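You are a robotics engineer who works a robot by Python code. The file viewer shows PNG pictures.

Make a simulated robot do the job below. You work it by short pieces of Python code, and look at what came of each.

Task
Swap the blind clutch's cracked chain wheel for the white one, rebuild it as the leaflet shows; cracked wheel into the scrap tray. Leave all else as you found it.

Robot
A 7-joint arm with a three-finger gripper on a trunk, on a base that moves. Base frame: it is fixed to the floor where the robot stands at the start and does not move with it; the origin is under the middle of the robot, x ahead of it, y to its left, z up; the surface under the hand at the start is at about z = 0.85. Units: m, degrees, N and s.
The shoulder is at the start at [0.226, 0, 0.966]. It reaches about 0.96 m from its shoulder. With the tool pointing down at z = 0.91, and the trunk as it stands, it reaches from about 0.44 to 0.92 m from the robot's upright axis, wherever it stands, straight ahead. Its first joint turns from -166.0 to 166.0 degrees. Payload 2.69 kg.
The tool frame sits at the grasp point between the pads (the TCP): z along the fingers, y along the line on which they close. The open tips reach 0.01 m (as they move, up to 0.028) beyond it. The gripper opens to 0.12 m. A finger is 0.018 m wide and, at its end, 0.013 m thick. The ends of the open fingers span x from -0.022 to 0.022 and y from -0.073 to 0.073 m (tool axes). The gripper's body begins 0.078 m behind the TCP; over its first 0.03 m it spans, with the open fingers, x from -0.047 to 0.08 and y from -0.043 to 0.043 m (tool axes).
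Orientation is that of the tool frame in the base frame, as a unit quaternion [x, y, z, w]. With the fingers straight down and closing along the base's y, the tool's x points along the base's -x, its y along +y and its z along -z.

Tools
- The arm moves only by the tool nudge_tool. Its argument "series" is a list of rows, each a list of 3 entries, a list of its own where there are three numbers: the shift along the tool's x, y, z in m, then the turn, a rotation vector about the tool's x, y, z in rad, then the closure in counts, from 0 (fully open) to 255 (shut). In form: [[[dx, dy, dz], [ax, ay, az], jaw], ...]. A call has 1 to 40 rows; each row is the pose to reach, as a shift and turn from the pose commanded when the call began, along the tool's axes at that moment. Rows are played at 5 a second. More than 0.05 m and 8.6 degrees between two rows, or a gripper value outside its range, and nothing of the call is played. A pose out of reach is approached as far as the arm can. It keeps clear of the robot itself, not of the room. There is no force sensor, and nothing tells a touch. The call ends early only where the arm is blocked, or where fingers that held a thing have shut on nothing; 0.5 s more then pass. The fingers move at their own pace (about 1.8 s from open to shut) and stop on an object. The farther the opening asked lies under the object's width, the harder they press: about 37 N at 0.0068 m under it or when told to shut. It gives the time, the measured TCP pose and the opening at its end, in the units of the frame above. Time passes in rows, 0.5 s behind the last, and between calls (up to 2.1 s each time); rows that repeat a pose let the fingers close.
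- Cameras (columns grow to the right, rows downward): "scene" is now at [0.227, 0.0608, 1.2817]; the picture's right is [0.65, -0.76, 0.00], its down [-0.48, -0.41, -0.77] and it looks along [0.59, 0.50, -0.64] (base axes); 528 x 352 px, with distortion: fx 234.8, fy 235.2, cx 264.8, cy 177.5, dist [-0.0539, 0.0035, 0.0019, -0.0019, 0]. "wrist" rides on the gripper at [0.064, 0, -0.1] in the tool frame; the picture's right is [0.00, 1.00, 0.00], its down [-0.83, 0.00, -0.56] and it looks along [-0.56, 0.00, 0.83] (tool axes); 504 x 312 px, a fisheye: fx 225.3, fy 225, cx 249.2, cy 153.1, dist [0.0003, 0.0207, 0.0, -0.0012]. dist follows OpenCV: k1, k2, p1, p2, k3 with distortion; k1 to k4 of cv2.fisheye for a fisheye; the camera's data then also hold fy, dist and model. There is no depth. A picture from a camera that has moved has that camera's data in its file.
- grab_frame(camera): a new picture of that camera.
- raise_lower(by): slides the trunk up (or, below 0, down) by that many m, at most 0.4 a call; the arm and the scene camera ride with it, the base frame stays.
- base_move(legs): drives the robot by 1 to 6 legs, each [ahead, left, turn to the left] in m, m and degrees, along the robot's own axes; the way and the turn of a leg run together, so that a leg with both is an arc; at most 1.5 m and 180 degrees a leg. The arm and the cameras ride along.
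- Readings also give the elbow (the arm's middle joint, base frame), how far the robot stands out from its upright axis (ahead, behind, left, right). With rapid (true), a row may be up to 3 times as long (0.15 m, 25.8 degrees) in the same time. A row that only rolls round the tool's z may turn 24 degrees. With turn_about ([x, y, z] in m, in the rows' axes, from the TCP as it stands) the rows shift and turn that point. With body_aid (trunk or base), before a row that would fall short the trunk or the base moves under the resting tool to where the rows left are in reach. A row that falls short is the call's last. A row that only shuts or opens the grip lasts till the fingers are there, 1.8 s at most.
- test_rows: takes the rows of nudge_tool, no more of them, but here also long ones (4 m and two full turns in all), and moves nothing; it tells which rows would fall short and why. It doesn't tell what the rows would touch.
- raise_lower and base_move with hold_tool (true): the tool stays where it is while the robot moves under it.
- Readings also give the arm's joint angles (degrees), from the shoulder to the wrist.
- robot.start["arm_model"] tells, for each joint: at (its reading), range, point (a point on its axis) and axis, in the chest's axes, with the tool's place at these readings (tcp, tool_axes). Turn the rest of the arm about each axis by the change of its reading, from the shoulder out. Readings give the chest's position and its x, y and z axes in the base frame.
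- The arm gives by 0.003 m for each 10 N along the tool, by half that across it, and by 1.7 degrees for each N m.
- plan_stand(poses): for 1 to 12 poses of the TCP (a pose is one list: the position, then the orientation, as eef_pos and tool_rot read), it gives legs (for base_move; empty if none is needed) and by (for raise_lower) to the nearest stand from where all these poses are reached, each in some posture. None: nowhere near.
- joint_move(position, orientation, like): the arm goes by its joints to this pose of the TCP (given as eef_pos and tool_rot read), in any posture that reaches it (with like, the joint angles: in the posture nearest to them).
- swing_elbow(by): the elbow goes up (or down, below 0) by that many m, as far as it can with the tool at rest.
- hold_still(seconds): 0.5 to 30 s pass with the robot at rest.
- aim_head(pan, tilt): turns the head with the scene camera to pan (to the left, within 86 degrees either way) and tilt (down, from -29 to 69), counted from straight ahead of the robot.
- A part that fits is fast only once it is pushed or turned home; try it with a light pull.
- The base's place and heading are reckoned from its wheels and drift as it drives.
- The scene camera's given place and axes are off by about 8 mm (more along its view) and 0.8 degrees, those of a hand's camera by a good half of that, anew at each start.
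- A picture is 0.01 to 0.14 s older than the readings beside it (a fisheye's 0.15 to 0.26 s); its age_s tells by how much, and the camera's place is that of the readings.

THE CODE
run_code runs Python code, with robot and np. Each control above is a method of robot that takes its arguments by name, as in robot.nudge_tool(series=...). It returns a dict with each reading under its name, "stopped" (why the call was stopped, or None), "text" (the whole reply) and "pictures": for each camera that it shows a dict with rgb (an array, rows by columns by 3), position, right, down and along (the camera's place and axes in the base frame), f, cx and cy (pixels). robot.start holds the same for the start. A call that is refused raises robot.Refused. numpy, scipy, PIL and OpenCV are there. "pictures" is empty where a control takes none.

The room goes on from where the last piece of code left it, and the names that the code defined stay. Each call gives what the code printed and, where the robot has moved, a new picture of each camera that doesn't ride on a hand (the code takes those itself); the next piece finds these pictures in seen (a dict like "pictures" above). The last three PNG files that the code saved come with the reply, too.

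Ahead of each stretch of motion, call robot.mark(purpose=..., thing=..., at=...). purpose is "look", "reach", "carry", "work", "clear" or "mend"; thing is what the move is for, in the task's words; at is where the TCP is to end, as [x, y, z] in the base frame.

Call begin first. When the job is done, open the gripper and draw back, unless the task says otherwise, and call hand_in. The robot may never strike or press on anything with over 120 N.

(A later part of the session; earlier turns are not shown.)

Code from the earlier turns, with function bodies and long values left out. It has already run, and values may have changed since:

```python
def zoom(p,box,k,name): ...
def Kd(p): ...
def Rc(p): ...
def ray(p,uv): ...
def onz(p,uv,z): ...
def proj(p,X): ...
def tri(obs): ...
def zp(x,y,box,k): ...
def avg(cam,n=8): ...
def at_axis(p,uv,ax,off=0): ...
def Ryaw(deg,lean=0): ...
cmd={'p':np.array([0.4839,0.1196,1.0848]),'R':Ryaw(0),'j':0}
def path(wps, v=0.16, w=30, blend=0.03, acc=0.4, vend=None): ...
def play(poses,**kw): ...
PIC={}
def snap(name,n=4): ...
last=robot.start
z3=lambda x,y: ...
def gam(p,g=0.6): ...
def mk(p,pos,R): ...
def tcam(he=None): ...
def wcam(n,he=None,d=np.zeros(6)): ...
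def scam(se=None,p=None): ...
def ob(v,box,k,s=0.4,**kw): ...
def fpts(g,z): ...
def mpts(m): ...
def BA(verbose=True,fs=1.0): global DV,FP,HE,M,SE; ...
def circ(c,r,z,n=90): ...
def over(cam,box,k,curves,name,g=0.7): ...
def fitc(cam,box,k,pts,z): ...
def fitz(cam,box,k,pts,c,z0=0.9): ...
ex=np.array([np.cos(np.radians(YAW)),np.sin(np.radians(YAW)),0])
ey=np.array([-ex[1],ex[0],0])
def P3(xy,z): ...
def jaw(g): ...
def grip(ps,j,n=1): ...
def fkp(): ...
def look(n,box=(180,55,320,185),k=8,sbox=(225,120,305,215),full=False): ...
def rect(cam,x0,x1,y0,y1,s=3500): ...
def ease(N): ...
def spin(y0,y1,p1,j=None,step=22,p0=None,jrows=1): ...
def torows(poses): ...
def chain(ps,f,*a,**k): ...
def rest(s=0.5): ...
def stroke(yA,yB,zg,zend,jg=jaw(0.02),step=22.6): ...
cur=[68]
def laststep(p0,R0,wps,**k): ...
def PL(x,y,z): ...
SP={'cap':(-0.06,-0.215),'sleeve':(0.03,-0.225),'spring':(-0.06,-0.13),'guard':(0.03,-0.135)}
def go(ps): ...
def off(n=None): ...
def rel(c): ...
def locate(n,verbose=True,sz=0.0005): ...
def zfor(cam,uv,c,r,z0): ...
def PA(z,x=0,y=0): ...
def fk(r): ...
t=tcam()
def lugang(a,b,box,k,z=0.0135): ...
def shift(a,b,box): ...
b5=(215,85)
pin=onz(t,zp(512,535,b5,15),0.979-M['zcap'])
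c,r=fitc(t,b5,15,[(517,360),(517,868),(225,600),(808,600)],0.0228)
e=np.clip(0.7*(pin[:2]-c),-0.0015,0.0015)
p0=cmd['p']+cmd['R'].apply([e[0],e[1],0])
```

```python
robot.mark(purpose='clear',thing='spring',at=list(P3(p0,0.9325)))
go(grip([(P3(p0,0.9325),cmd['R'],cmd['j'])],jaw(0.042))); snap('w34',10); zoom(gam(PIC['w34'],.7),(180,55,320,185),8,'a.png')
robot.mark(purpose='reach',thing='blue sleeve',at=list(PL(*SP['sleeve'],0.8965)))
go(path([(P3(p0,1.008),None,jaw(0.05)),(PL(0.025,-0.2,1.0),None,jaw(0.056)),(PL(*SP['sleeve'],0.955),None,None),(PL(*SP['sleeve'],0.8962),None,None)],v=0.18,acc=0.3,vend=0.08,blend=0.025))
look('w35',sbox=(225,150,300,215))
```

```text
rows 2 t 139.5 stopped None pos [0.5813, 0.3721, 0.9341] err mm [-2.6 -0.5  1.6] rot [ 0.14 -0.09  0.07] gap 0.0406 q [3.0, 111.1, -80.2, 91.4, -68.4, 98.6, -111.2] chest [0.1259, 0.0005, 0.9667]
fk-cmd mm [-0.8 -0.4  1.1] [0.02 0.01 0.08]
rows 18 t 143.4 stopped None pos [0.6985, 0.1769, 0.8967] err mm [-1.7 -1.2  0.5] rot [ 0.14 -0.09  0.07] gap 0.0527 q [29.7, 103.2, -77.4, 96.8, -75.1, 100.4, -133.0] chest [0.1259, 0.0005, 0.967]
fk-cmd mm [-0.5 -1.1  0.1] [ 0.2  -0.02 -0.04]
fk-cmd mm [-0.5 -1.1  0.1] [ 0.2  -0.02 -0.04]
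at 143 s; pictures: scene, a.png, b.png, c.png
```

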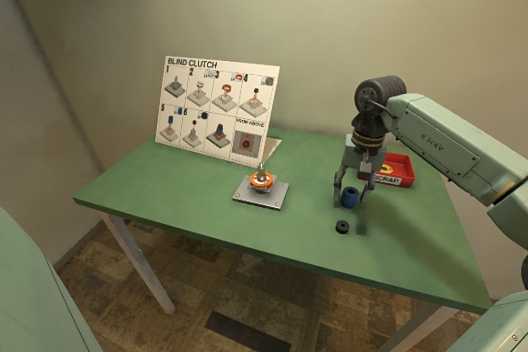

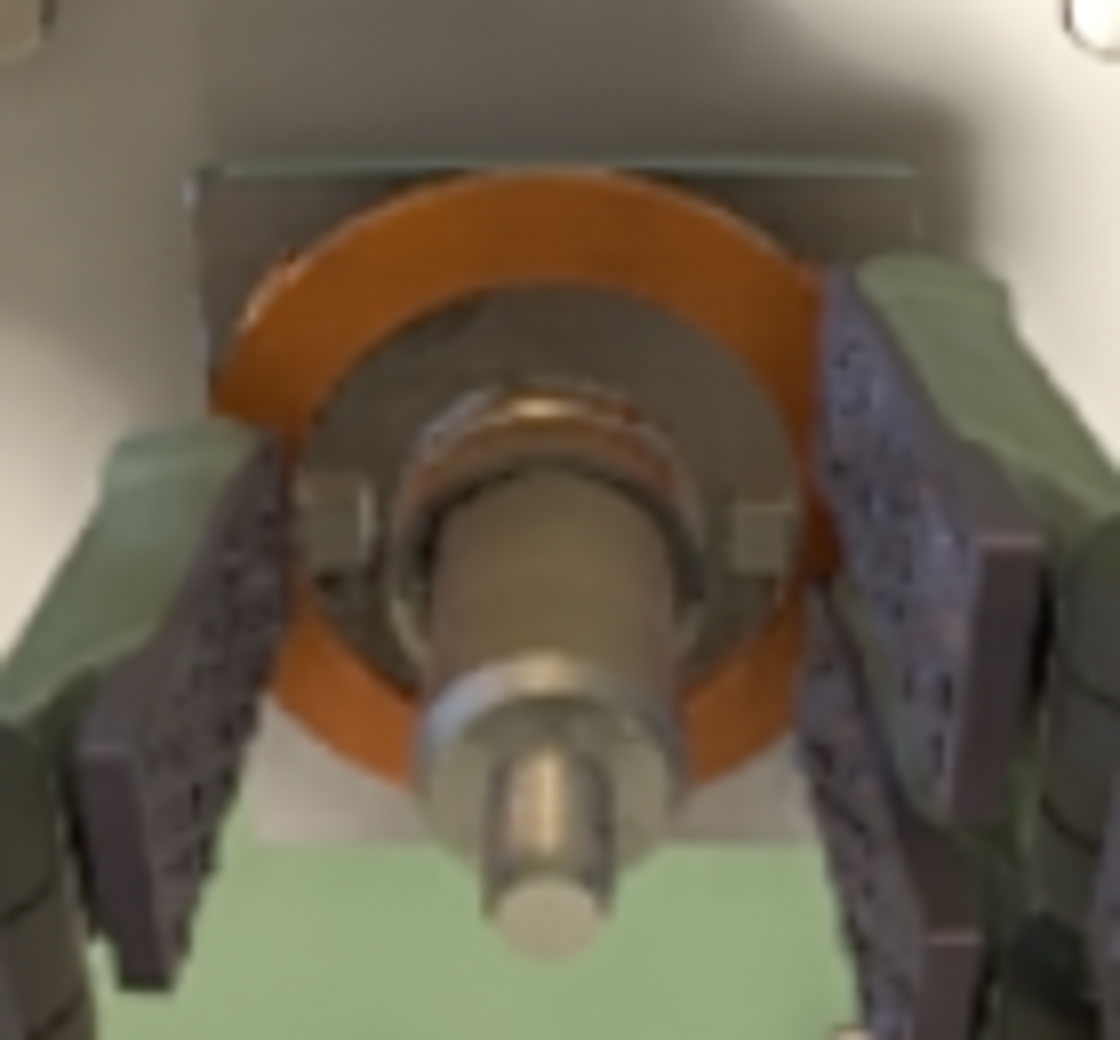

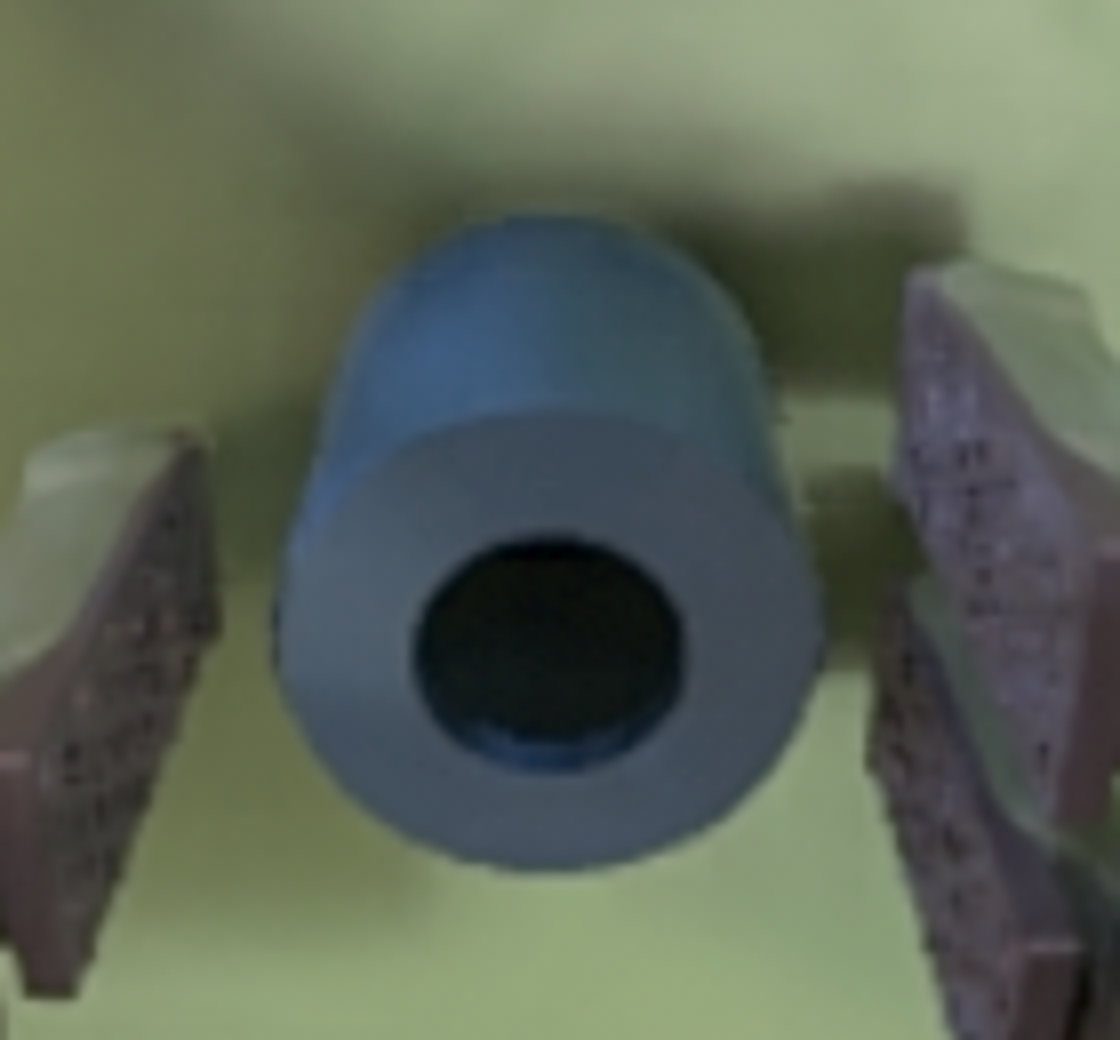

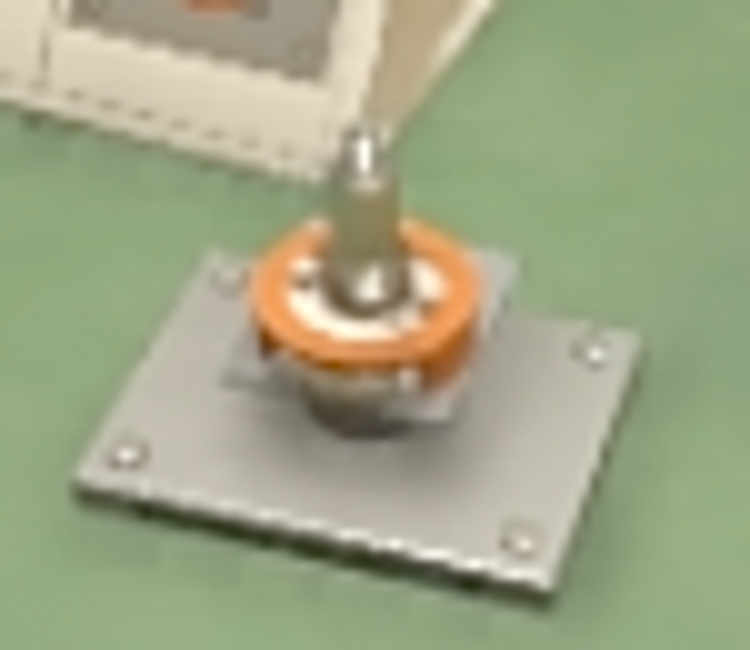

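```python
go(grip([(PL(SP['sleeve'][0]-0.0004,SP['sleeve'][1],0.896),cmd['R'],cmd['j'])],jaw(0.028)))
assert 0.033<last['finger_gap']<0.041
robot.mark(purpose='carry',thing='blue sleeve: over the spring, slots on the lugs',at=list(PA(0.943)))
go(path([(PL(*SP['sleeve'],0.98),None,None),(PL(0.02,-0.14,1.03),None,None),(PA(1.03,-0.0005,-0.0003),None,None),(PA(0.9605,-0.0005,-0.0003),None,None)],v=0.18,acc=0.3,vend=0.08,blend=0.025))
rest(); look('w36'); d=locate('w36'); locate('sl_grip')
```

```text
rows 2 t 144.5 stopped None pos [0.6985, 0.1769, 0.8968] err mm [-1.4 -1.1  0.8] rot [ 0.25 -0.07  0.07] gap 0.0378 q [29.7, 103.2, -77.4, 96.8, -75.1, 100.4, -133.0] chest [0.1259, 0.0005, 0.967]
fk-cmd mm [-0.1 -0.9  0.3] [ 0.2  -0.02 -0.04]
rows 18 t 148.6 stopped None pos [0.584, 0.3732, 0.9607] err mm [-0.7  0.5  0.2] rot [ 0.14 -0.09  0.07] gap 0.0378 q [2.3, 113.1, -78.8, 88.5, -66.8, 100.8, -112.3] chest [0.126, 0.0006, 0.9668]
fk-cmd mm [-0.1  0.2  0.2] [ 0.09 -0.04  0.04]
rest t 149.1 err [-0.7  0.2  0.2] gap 0.0378 [2.4, 113.1, -78.7, 88.5, -66.8, 100.8, -112.4]
fk-cmd mm [ 0.3 -0.1  0.9] [ 0.18 -0.05  0.08]
w36 edges [56, 35, 0, 44] d' mm [ 0.91  0.43 -1.4 ] deg [ 0.01 -0.01 -0.34] chest [-1.   0.6 -0.1] med res 0.14
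sl_grip edges [53, 35, 0, 42] d' mm [-0.28  0.48 -0.68] deg [ 0.   -0.    0.02] chest [-1.2  0.9  0. ] med res 0.1
at 149 s; pictures: scene, b.png, c.png
```

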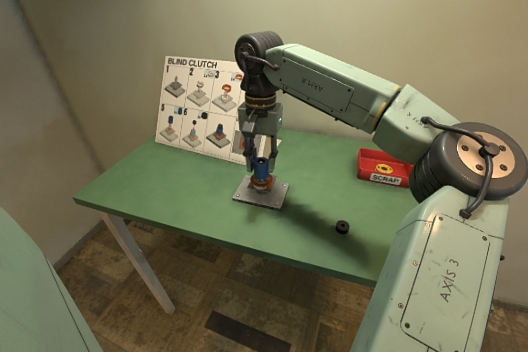

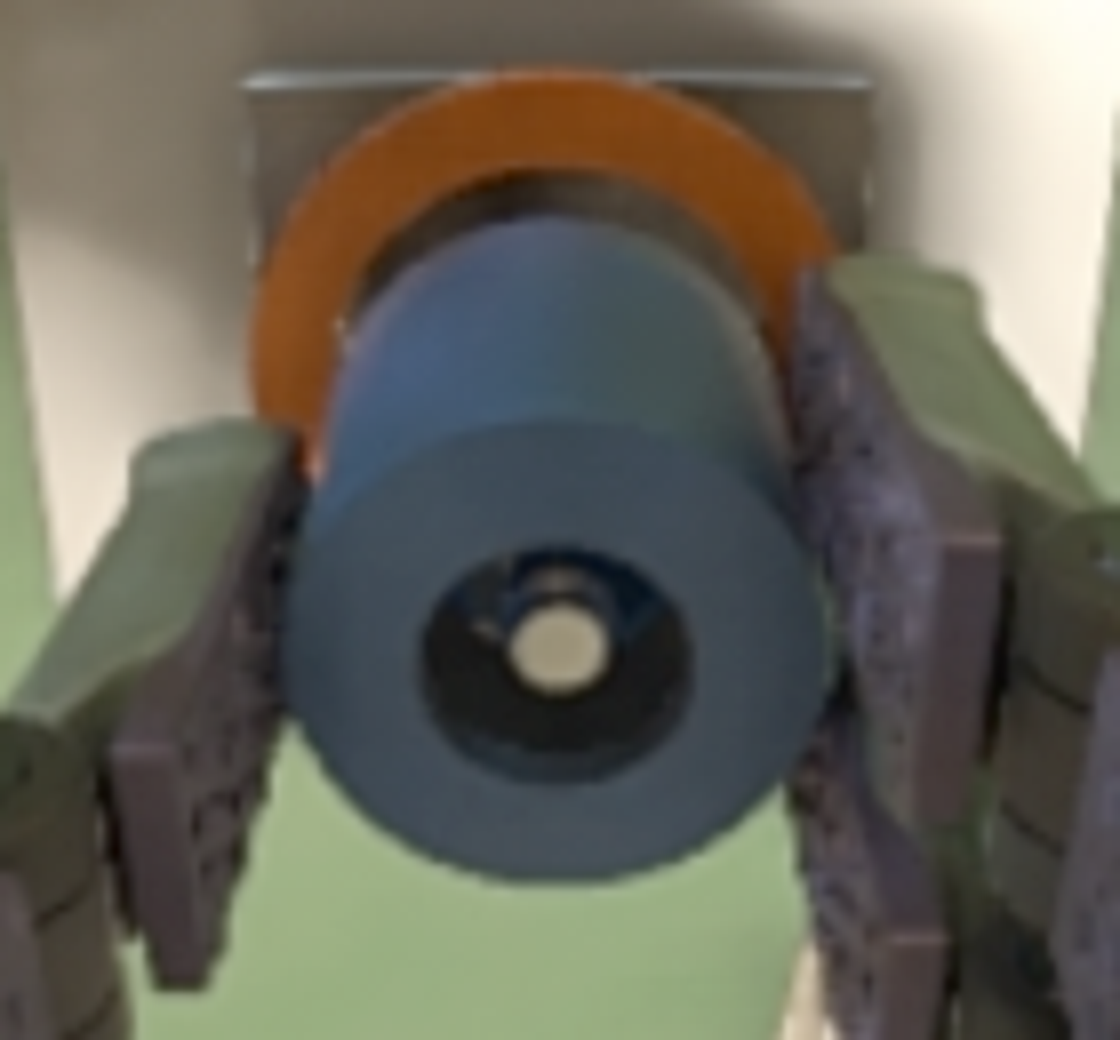

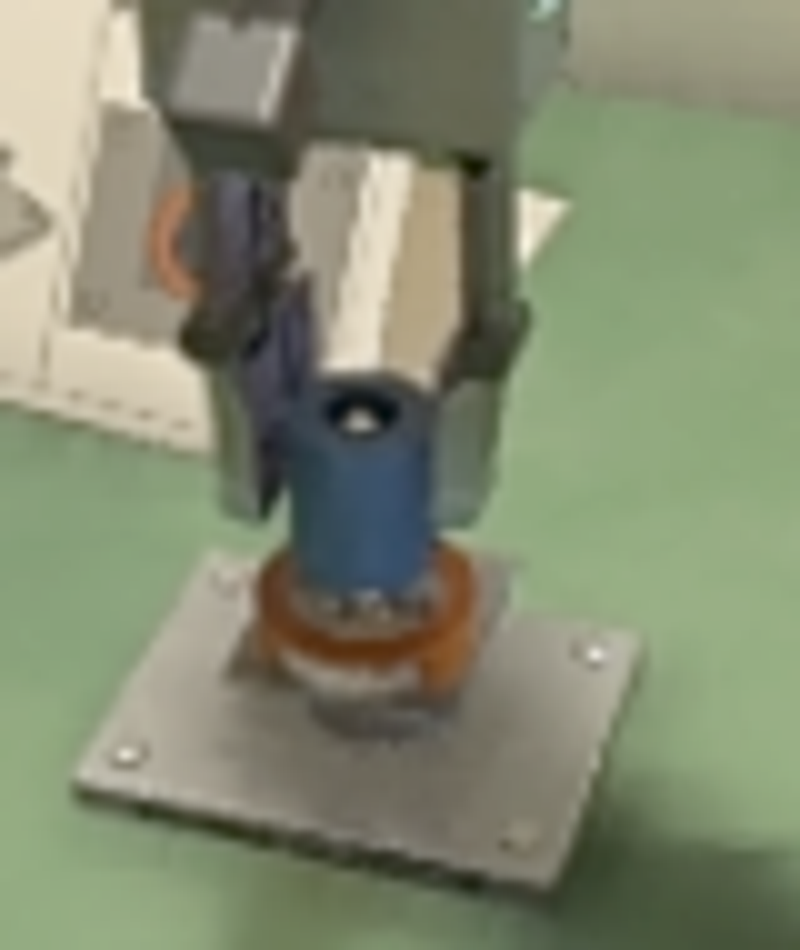

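```python
p0=cmd['p']-0.0002*ex
go(path([(P3(p0,0.9418),None,None)],v=0.02,acc=0.1))
look('w37'); d=locate('w37',sz=0.003); locate('sl_grip',sz=0.003)
```

```text
rows 6 t 150.4 stopped None pos [0.584, 0.3731, 0.944] err mm [-0.5  0.4  2.2] rot [ 0.27 -0.18  0.07] gap 0.0378 q [2.8, 111.9, -79.6, 90.2, -67.8, 99.3, -111.7] chest [0.1258, 0.0004, 0.9669]
fk-cmd mm [0.2 0.3 2.9] [ 0.27 -0.06 -0.  ]
fk-cmd mm [0.2 0.3 2.9] [ 0.27 -0.06 -0.  ]
w37 edges [54, 34, 0, 43] d' mm [0.82 0.78 1.76] deg [ 0.01 -0.01 -0.3 ] chest [-1.1  0.5  0. ] med res 0.16
sl_grip edges [53, 35, 0, 42] d' mm [-0.28  0.48 -0.71] deg [ 0.   -0.    0.01] chest [-1.2  0.9  0. ] med res 0.1
at 150 s; pictures: scene, b.png, c.png
```

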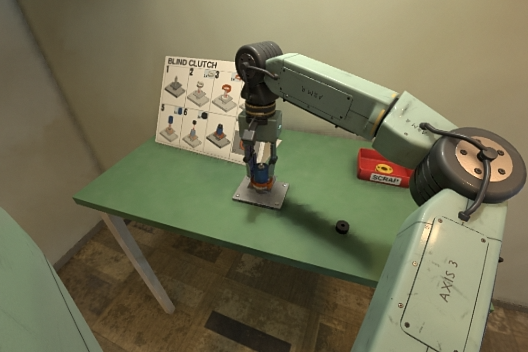

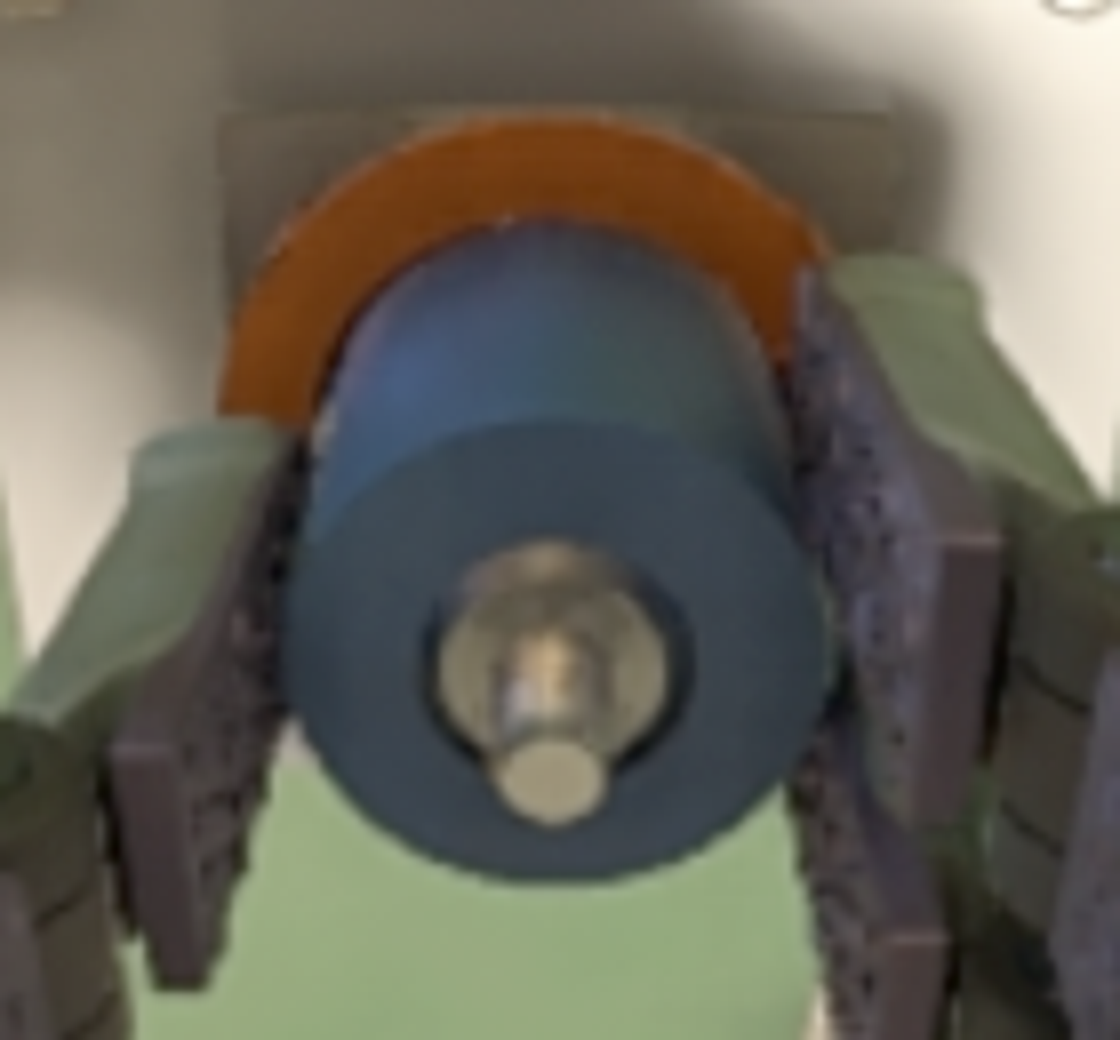

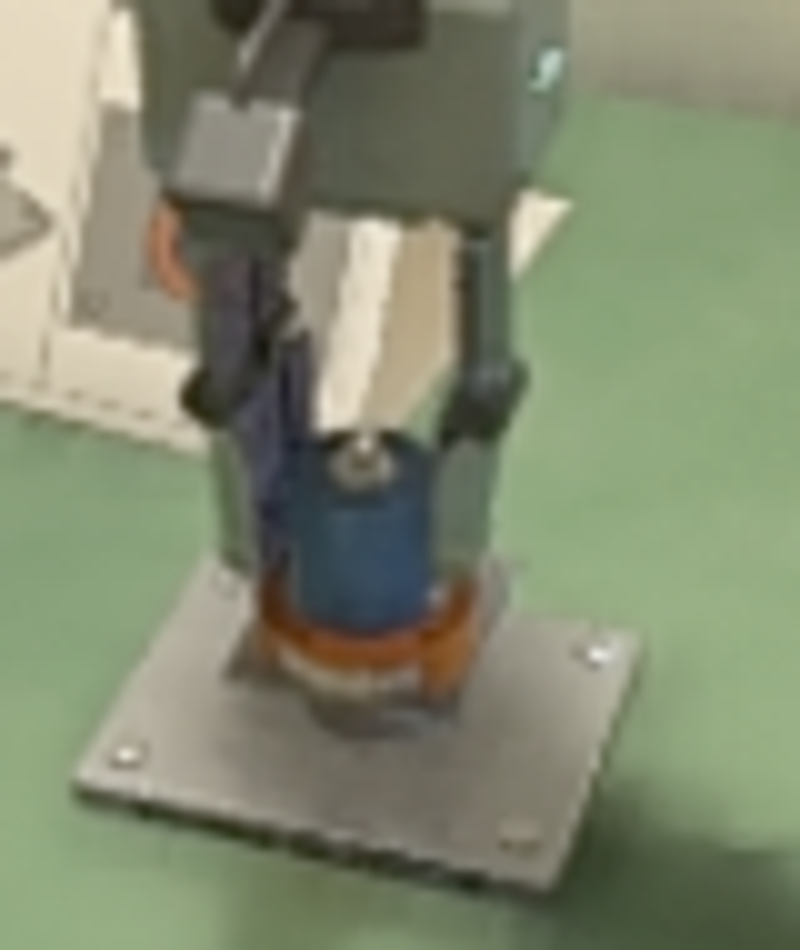

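```python
robot.mark(purpose='clear',thing='blue sleeve',at=list(P3(p0,0.9435)))
go(grip([(P3(p0,0.9435),cmd['R'],cmd['j'])],jaw(0.054))); snap('w38',8); zoom(gam(PIC['w38'],.7),(180,55,320,185),8,'a.png')
robot.mark(purpose='reach',thing='black cap nut',at=list(PL(*SP['cap'],0.8785)))
go(path([(P3(p0,1.008),Ryaw(25),None),(PL(-0.045,-0.17,0.995),Ryaw(55),jaw(0.048)),(PL(*SP['cap'],0.93),Ryaw(68),jaw(0.045)),(PL(*SP['cap'],0.8785),None,None)],v=0.18,w=38,acc=0.3,vend=0.08,blend=0.025))
look('w39',sbox=(225,150,300,215))
```

```text
rows 2 t 151.3 stopped None pos [0.5842, 0.3719, 0.9441] err mm [-0.3 -0.8  0.6] rot [ 0.14 -0.09  0.07] gap 0.0528 q [2.9, 111.9, -79.5, 90.3, -67.8, 99.3, -111.8] chest [0.1259, 0.0005, 0.9668]
fk-cmd mm [ 0.1 -0.2  1.6] [ 0.32 -0.08  0.13]
rows 18 t 155.2 stopped None pos [0.6114, 0.1513, 0.8794] err mm [-2.1 -0.8  0.9] rot [-0.19 -0.13 -0.17] gap 0.0429 q [38.4, 101.3, -73.8, 116.3, -72.7, 99.2, -167.0] chest [0.1259, 0.0005, 0.9668]
fk-cmd mm [-0.5 -0.2  0.7] [-0.12 -0.18 -0.11]
fk-cmd mm [-0.5 -0.2  0.7] [-0.12 -0.18 -0.11]
at 155 s; pictures: scene, a.png, b.png, c.png
```

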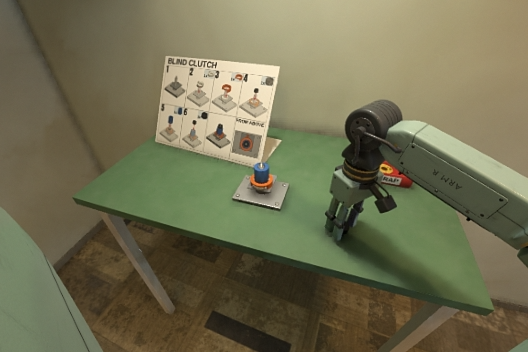

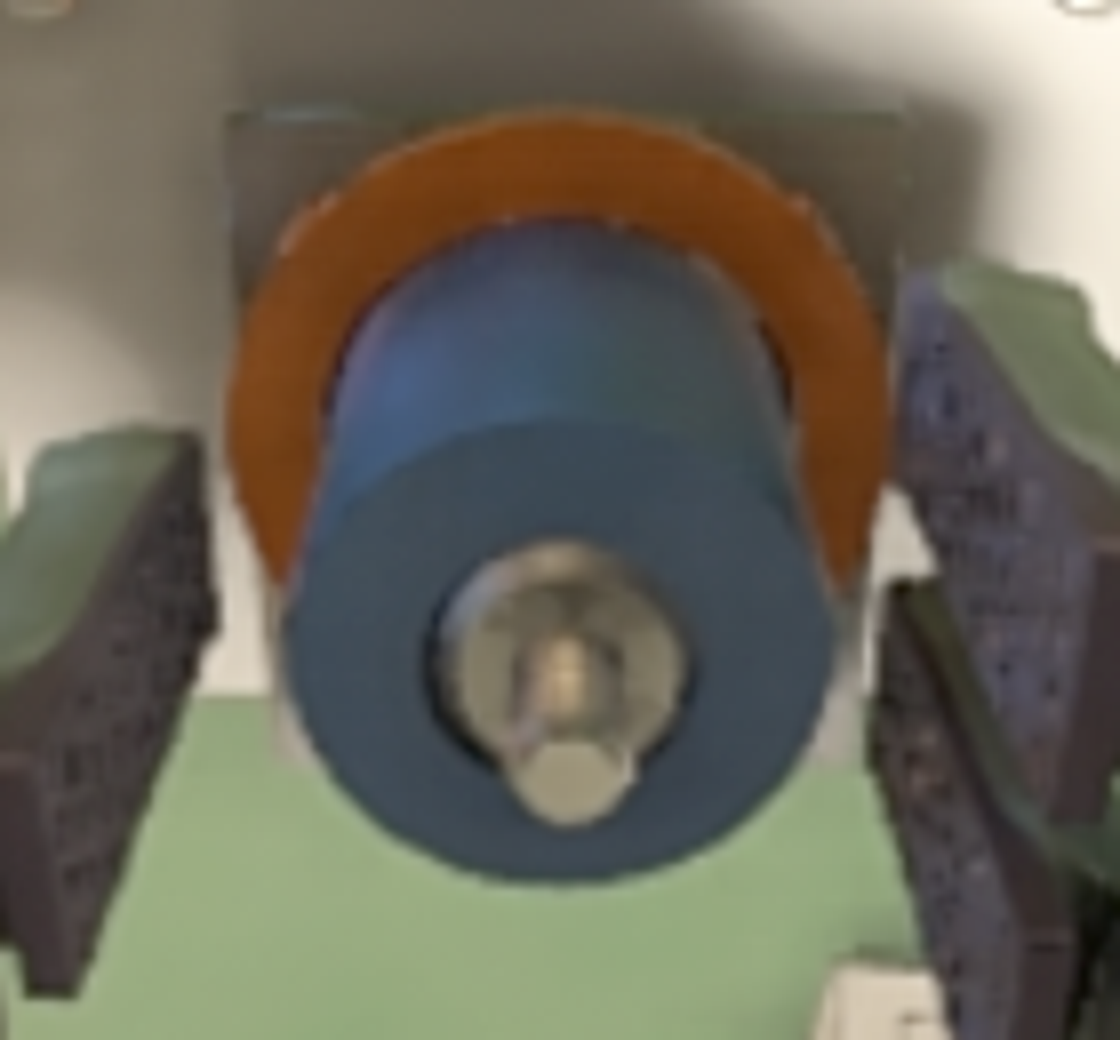

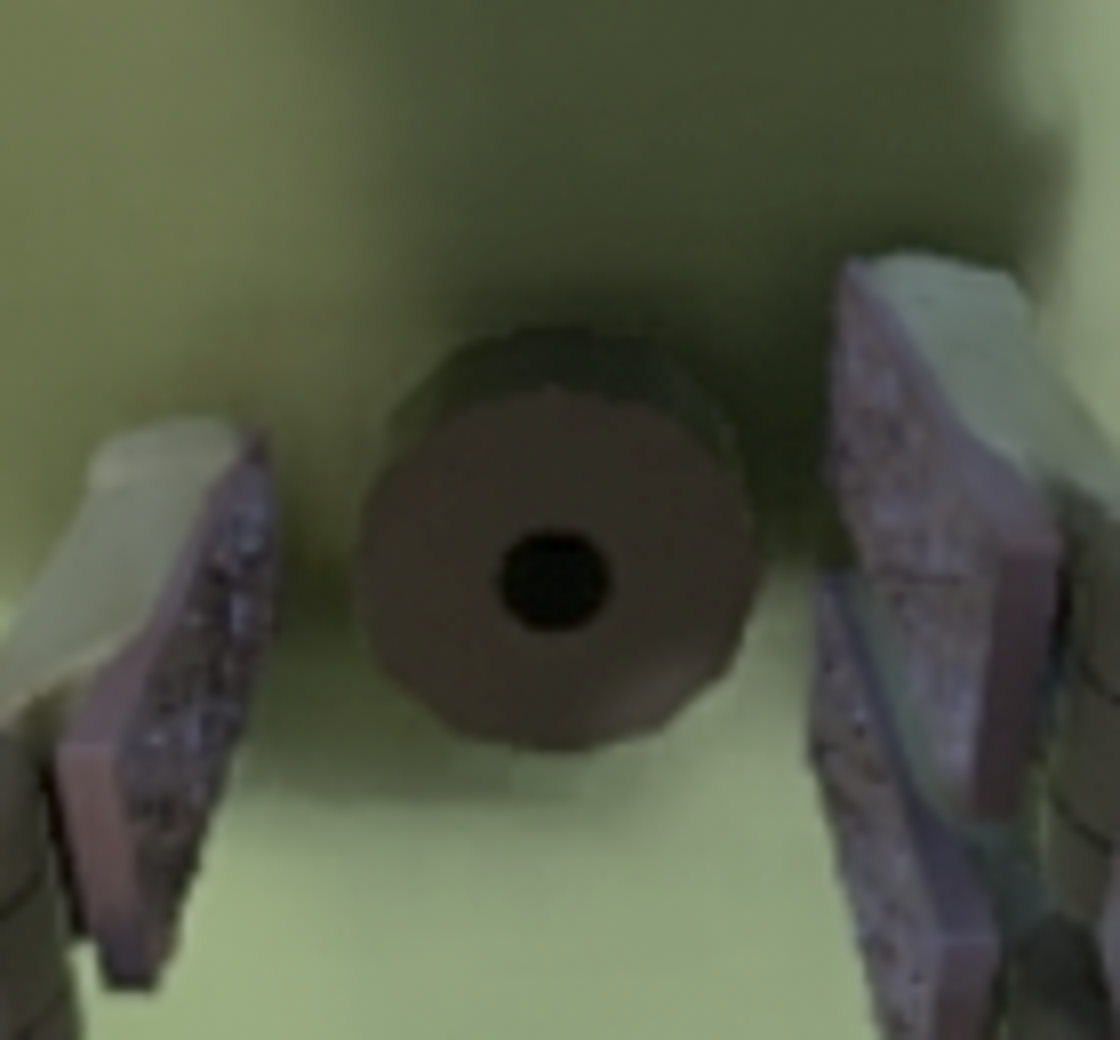

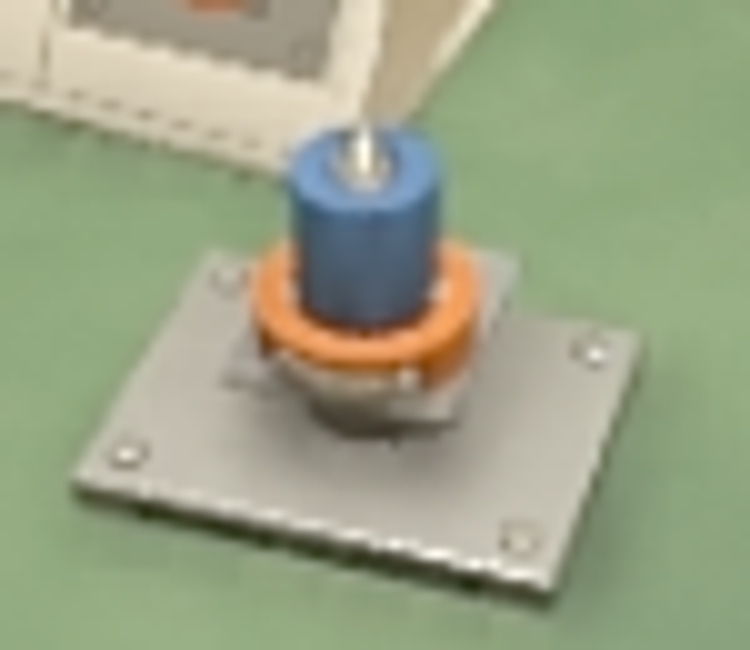

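```python
g=cmd['p']+cmd['R'].apply([0.0007,-0.0002,0])
go(grip([(g,cmd['R'],cmd['j'])],jaw(0.02)))
assert 0.026<last['finger_gap']<0.031
robot.mark(purpose='carry',thing='black cap nut: onto the pin',at=list(PL(0,0,0.974)))
go(path([(P3(g,0.95),None,None),(PL(-0.04,-0.13,1.008),None,None),(PL(-0.0003,-0.0003,1.008),None,None),(PL(-0.0003,-0.0003,0.986),None,None)],v=0.18,acc=0.3,vend=0.08,blend=0.03))
rest(); look('w40'); d=locate('w40')
for n in ('w7','w9','w10','w40'):
    dd=locate(n,sz=0.002); print(n,'TCP rel axis',rel(PIC[n]['cp']+dd[:3]),(PIC[n]['cp']+dd[:3])[2])
a=np.hstack([gam(PIC[k],.5)[85:160,215:285] for k in('w7','w10','w40')]); zoom(a,None,8,'a.png')
```

```text
rows 2 t 156.3 stopped None pos [0.612, 0.1504, 0.8799] err mm [-1.4 -1.   1.4] rot [-0.19 -0.13 -0.17] gap 0.0286 q [38.7, 101.3, -73.8, 116.5, -72.7, 99.2, -167.1] chest [0.1259, 0.0005, 0.9668]
fk-cmd mm [-0.7 -1.4  0.4] [-0.18 -0.2  -0.12]
rows 17 t 160.0 stopped None pos [0.5841, 0.374, 0.9865] err mm [-0.4  0.9  0.5] rot [-0.13 -0.22 -0.17] gap 0.0286 q [1.3, 115.3, -77.9, 85.5, -65.3, 103.0, -158.1] chest [0.1262, -0.0009, 0.968]
fk-cmd mm [-0.3  0.9  0.7] [-0.15 -0.24 -0.17]
rest t 160.5 err [-0.2  0.7  0.5] gap 0.0286 [1.4, 115.3, -77.9, 85.5, -65.3, 103.0, -158.2]
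fk-cmd mm [0.4 0.3 0.7] [-0.15 -0.24 -0.17]
w40 edges [48, 40, 15, 18] d' mm [ 0.77  0.73 -0.05] deg [ 0.    0.01 -0.25] chest [-0.7 -0.8  1.1] med res 0.13
w7 edges [55, 36, 16, 17] d' mm [ 0.06 -0.65 -1.17] deg [0.01 0.02 0.  ] chest [ 0.3  0.2 -0.2] med res 0.12
w7 TCP rel axis [ 0.18 -0.62] 0.9681284858275979
w9 edges [52, 35, 15, 20] d' mm [ 0.54 -0.63 -4.15] deg [ 0.01  0.02 -3.28] chest [ 0.3  0.1 -0.1] med res 0.12
w9 TCP rel axis [ 0.67 -0.6 ] 0.9706507151703664
w10 edges [54, 35, 16, 18] d' mm [ 0.18 -0.27 -0.89] deg [ 0.01  0.03 -0.91] chest [0.1 0.  0.2] med res 0.14
w10 TCP rel axis [ 0.3  -0.24] 0.9762526420842852
w40 edges [48, 40, 15, 18] d' mm [ 0.77  0.73 -0.06] deg [ 0.    0.01 -0.25] chest [-0.7 -0.8  1.1] med res 0.13
w40 TCP rel axis [0.47 0.43] 0.985940372604925
at 161 s; pictures: scene, b.png, c.png, a.png
```

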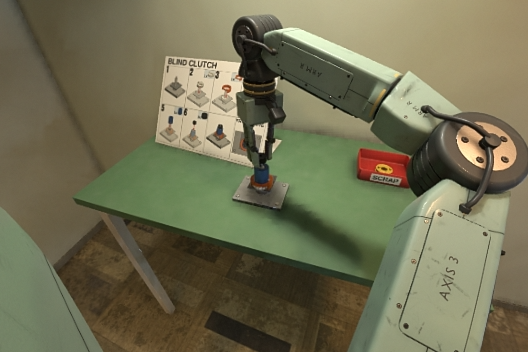

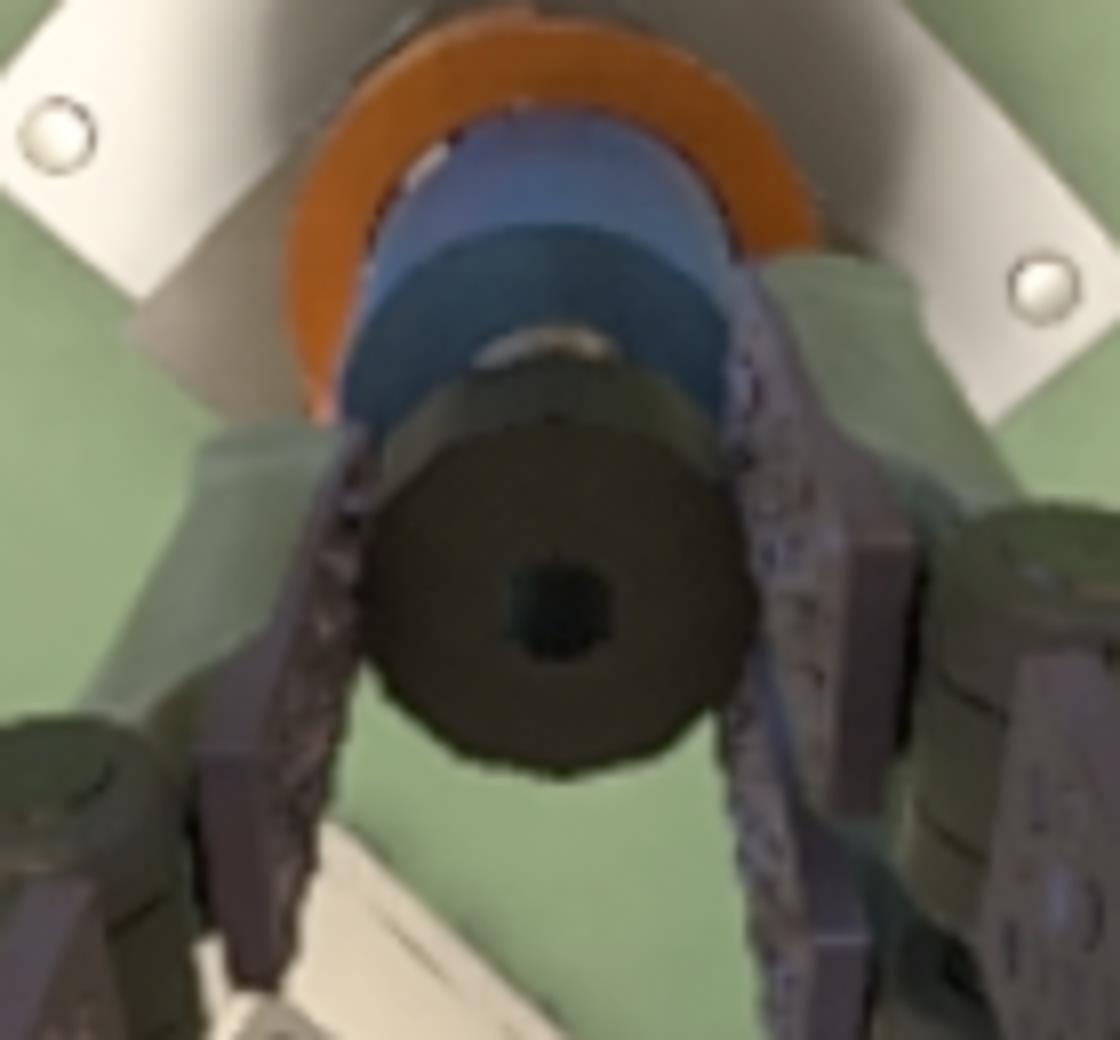

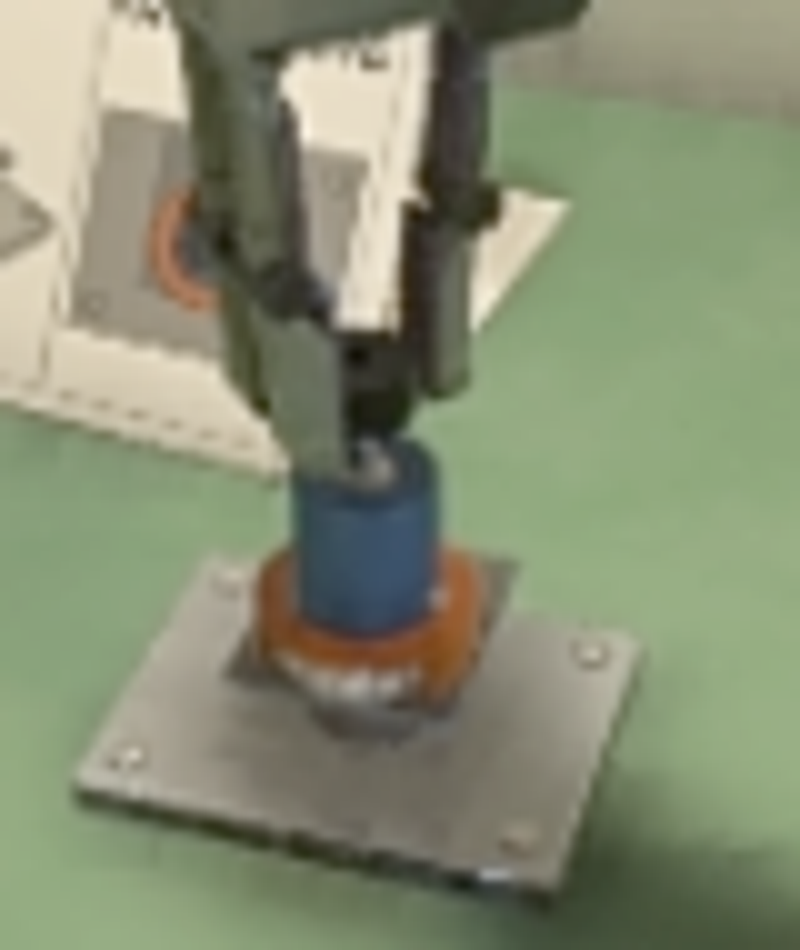

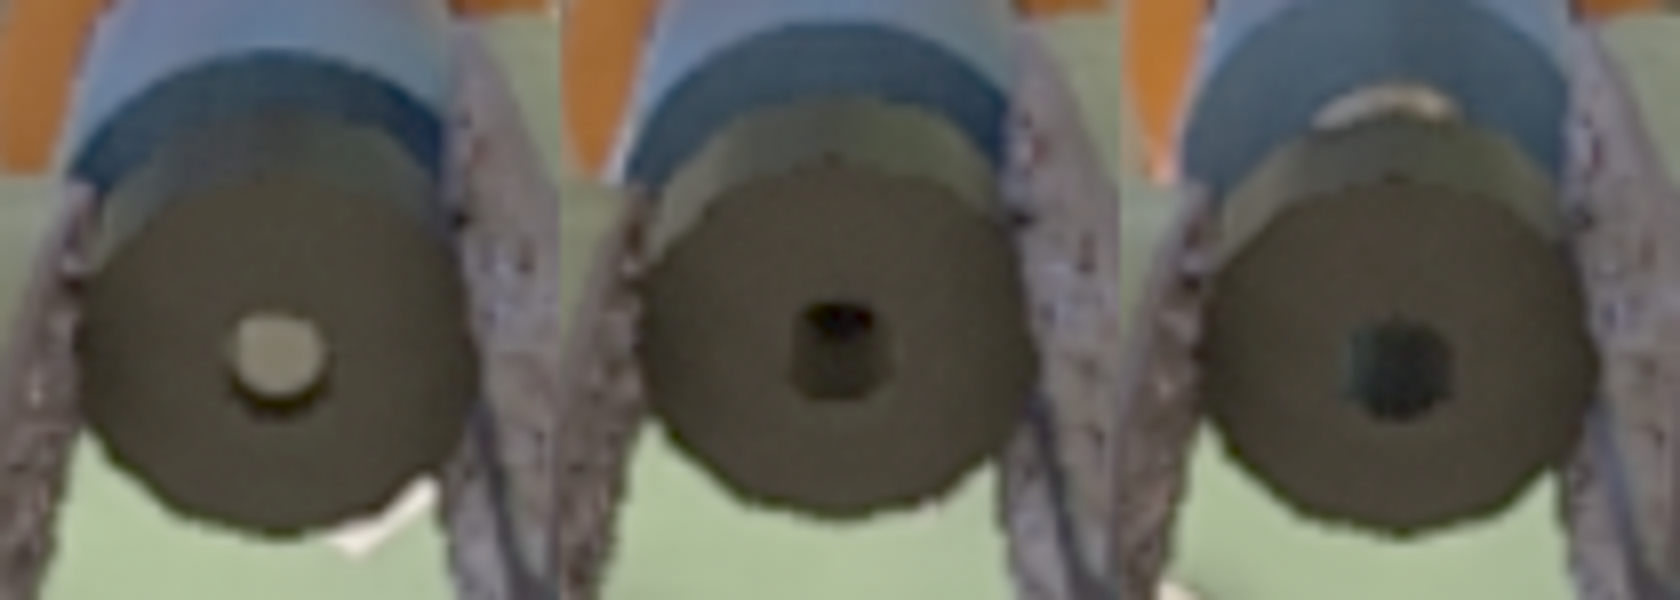

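```python
p0=cmd['p']-0.0005*ex-0.0011*ey
go(path([(P3(p0,0.985),None,None),(P3(p0,0.972),None,None)],v=0.015,acc=0.1,blend=0.0005))
look('w41'); dd=locate('w41',sz=0.003); print(rel(cmd['p']+dd[:3]),(cmd['p']+dd[:3])[2])
a=np.hstack([gam(PIC[k],.5)[85:160,215:285] for k in('w9','w10','w41')]); zoom(a,None,8,'b.png')
```

```text
rows 6 t 161.9 stopped None pos [0.5831, 0.3739, 0.9743] err mm [-1.4  2.   2.3] rot [-0.1  -0.06 -0.02] gap 0.0286 q [2.0, 114.2, -78.3, 87.2, -66.0, 101.9, -157.7] chest [0.1261, -0.001, 0.9681]
fk-cmd mm [0.1 0.4 1.5] [-0.08 -0.15 -0.07]
fk-cmd mm [0.1 0.4 1.5] [-0.08 -0.15 -0.07]
w41 edges [49, 39, 15, 18] d' mm [0.86 0.5  1.33] deg [ 0.    0.01 -0.25] chest [-0.8 -0.9  1.2] med res 0.15
[ 0.06 -0.9 ] 0.973327393584421
at 162 s; pictures: scene, c.png, b.png
```

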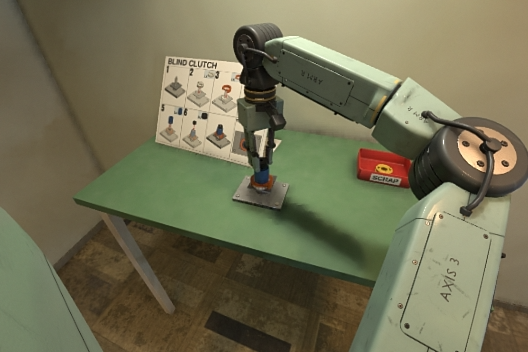

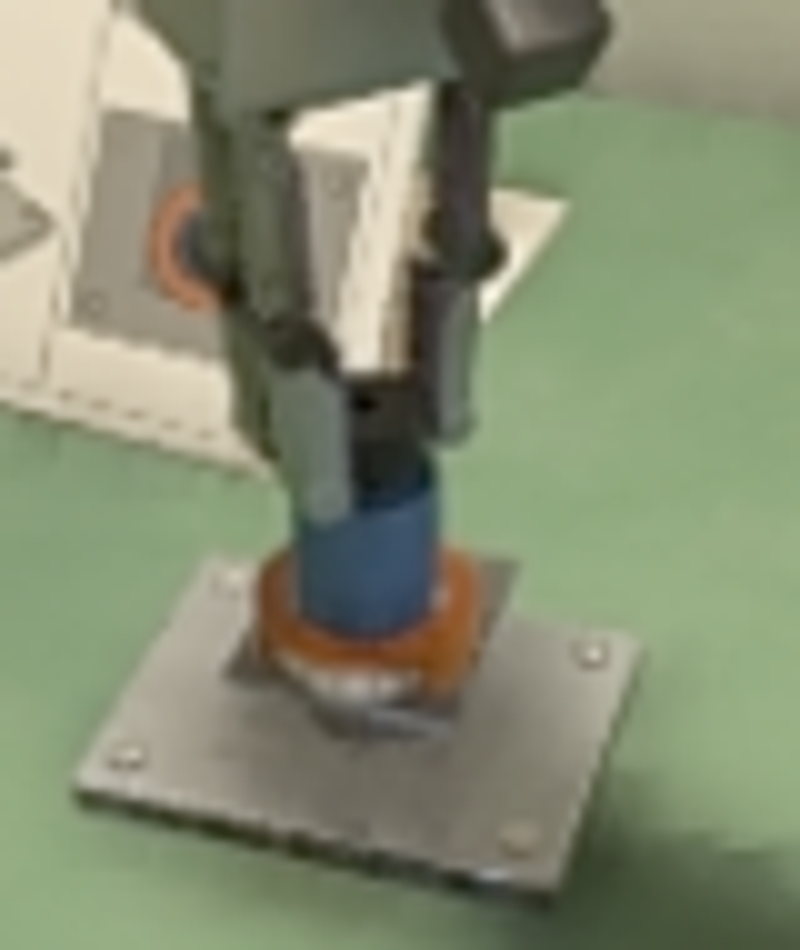

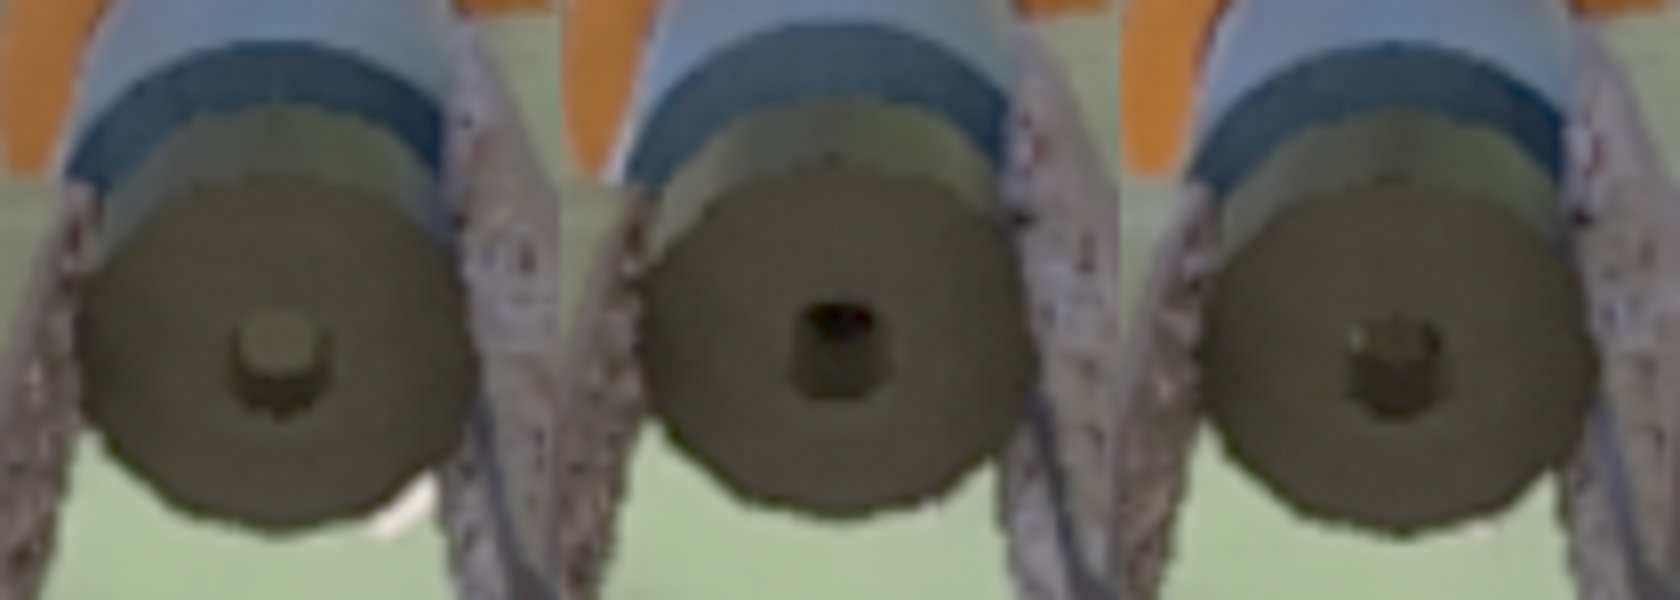

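```python
NC=PL(-0.0004,-0.0005,0)
robot.mark(purpose='work',thing='black cap nut: screw it down',at=list(P3(NC,0.9705)))
ps=[]
for tt in ease(16):
    R=Ryaw(68-315*tt); ps.append((P3(NC,0.9718-0.0013*tt)+R.apply([0.0006,0,0]),R,cmd['j']))
go(ps); cur[0]=-247; turned=315
look('w42',full=True); dd=locate('w42',sz=0.003); print(rel(cmd['p']+dd[:3]),(cmd['p']+dd[:3])[2])
a=np.hstack([gam(PIC[k],.5)[85:160,215:285] for k in('w9','w41','w42')]); zoom(a,None,8,'c.png')
```

```text
rows 16 t 165.5 stopped None pos [0.5847, 0.3724, 0.9733] err mm [-0.1  0.1  2.8] rot [ 0.1  -0.06  0.41] gap 0.0286 q [2.8, 117.9, -81.9, 87.1, -62.4, 98.2, 155.0] chest [0.1264, -0.0003, 0.9659]
fk-cmd mm [1.1 0.9 3.4] [ 0.31 -0.2   0.4 ]
fk-cmd mm [1.1 0.9 3.4] [ 0.31 -0.2   0.4 ]
w42 edges [26, 35, 27, 0] d' mm [1.06 0.87 1.15] deg [0.01 0.   4.94] chest [-0.5 -0.2 -1. ] med res 0.18
[ 0.66 -0.23] 0.971650859950415
at 165 s; pictures: scene, b.png, a.png, c.png
```

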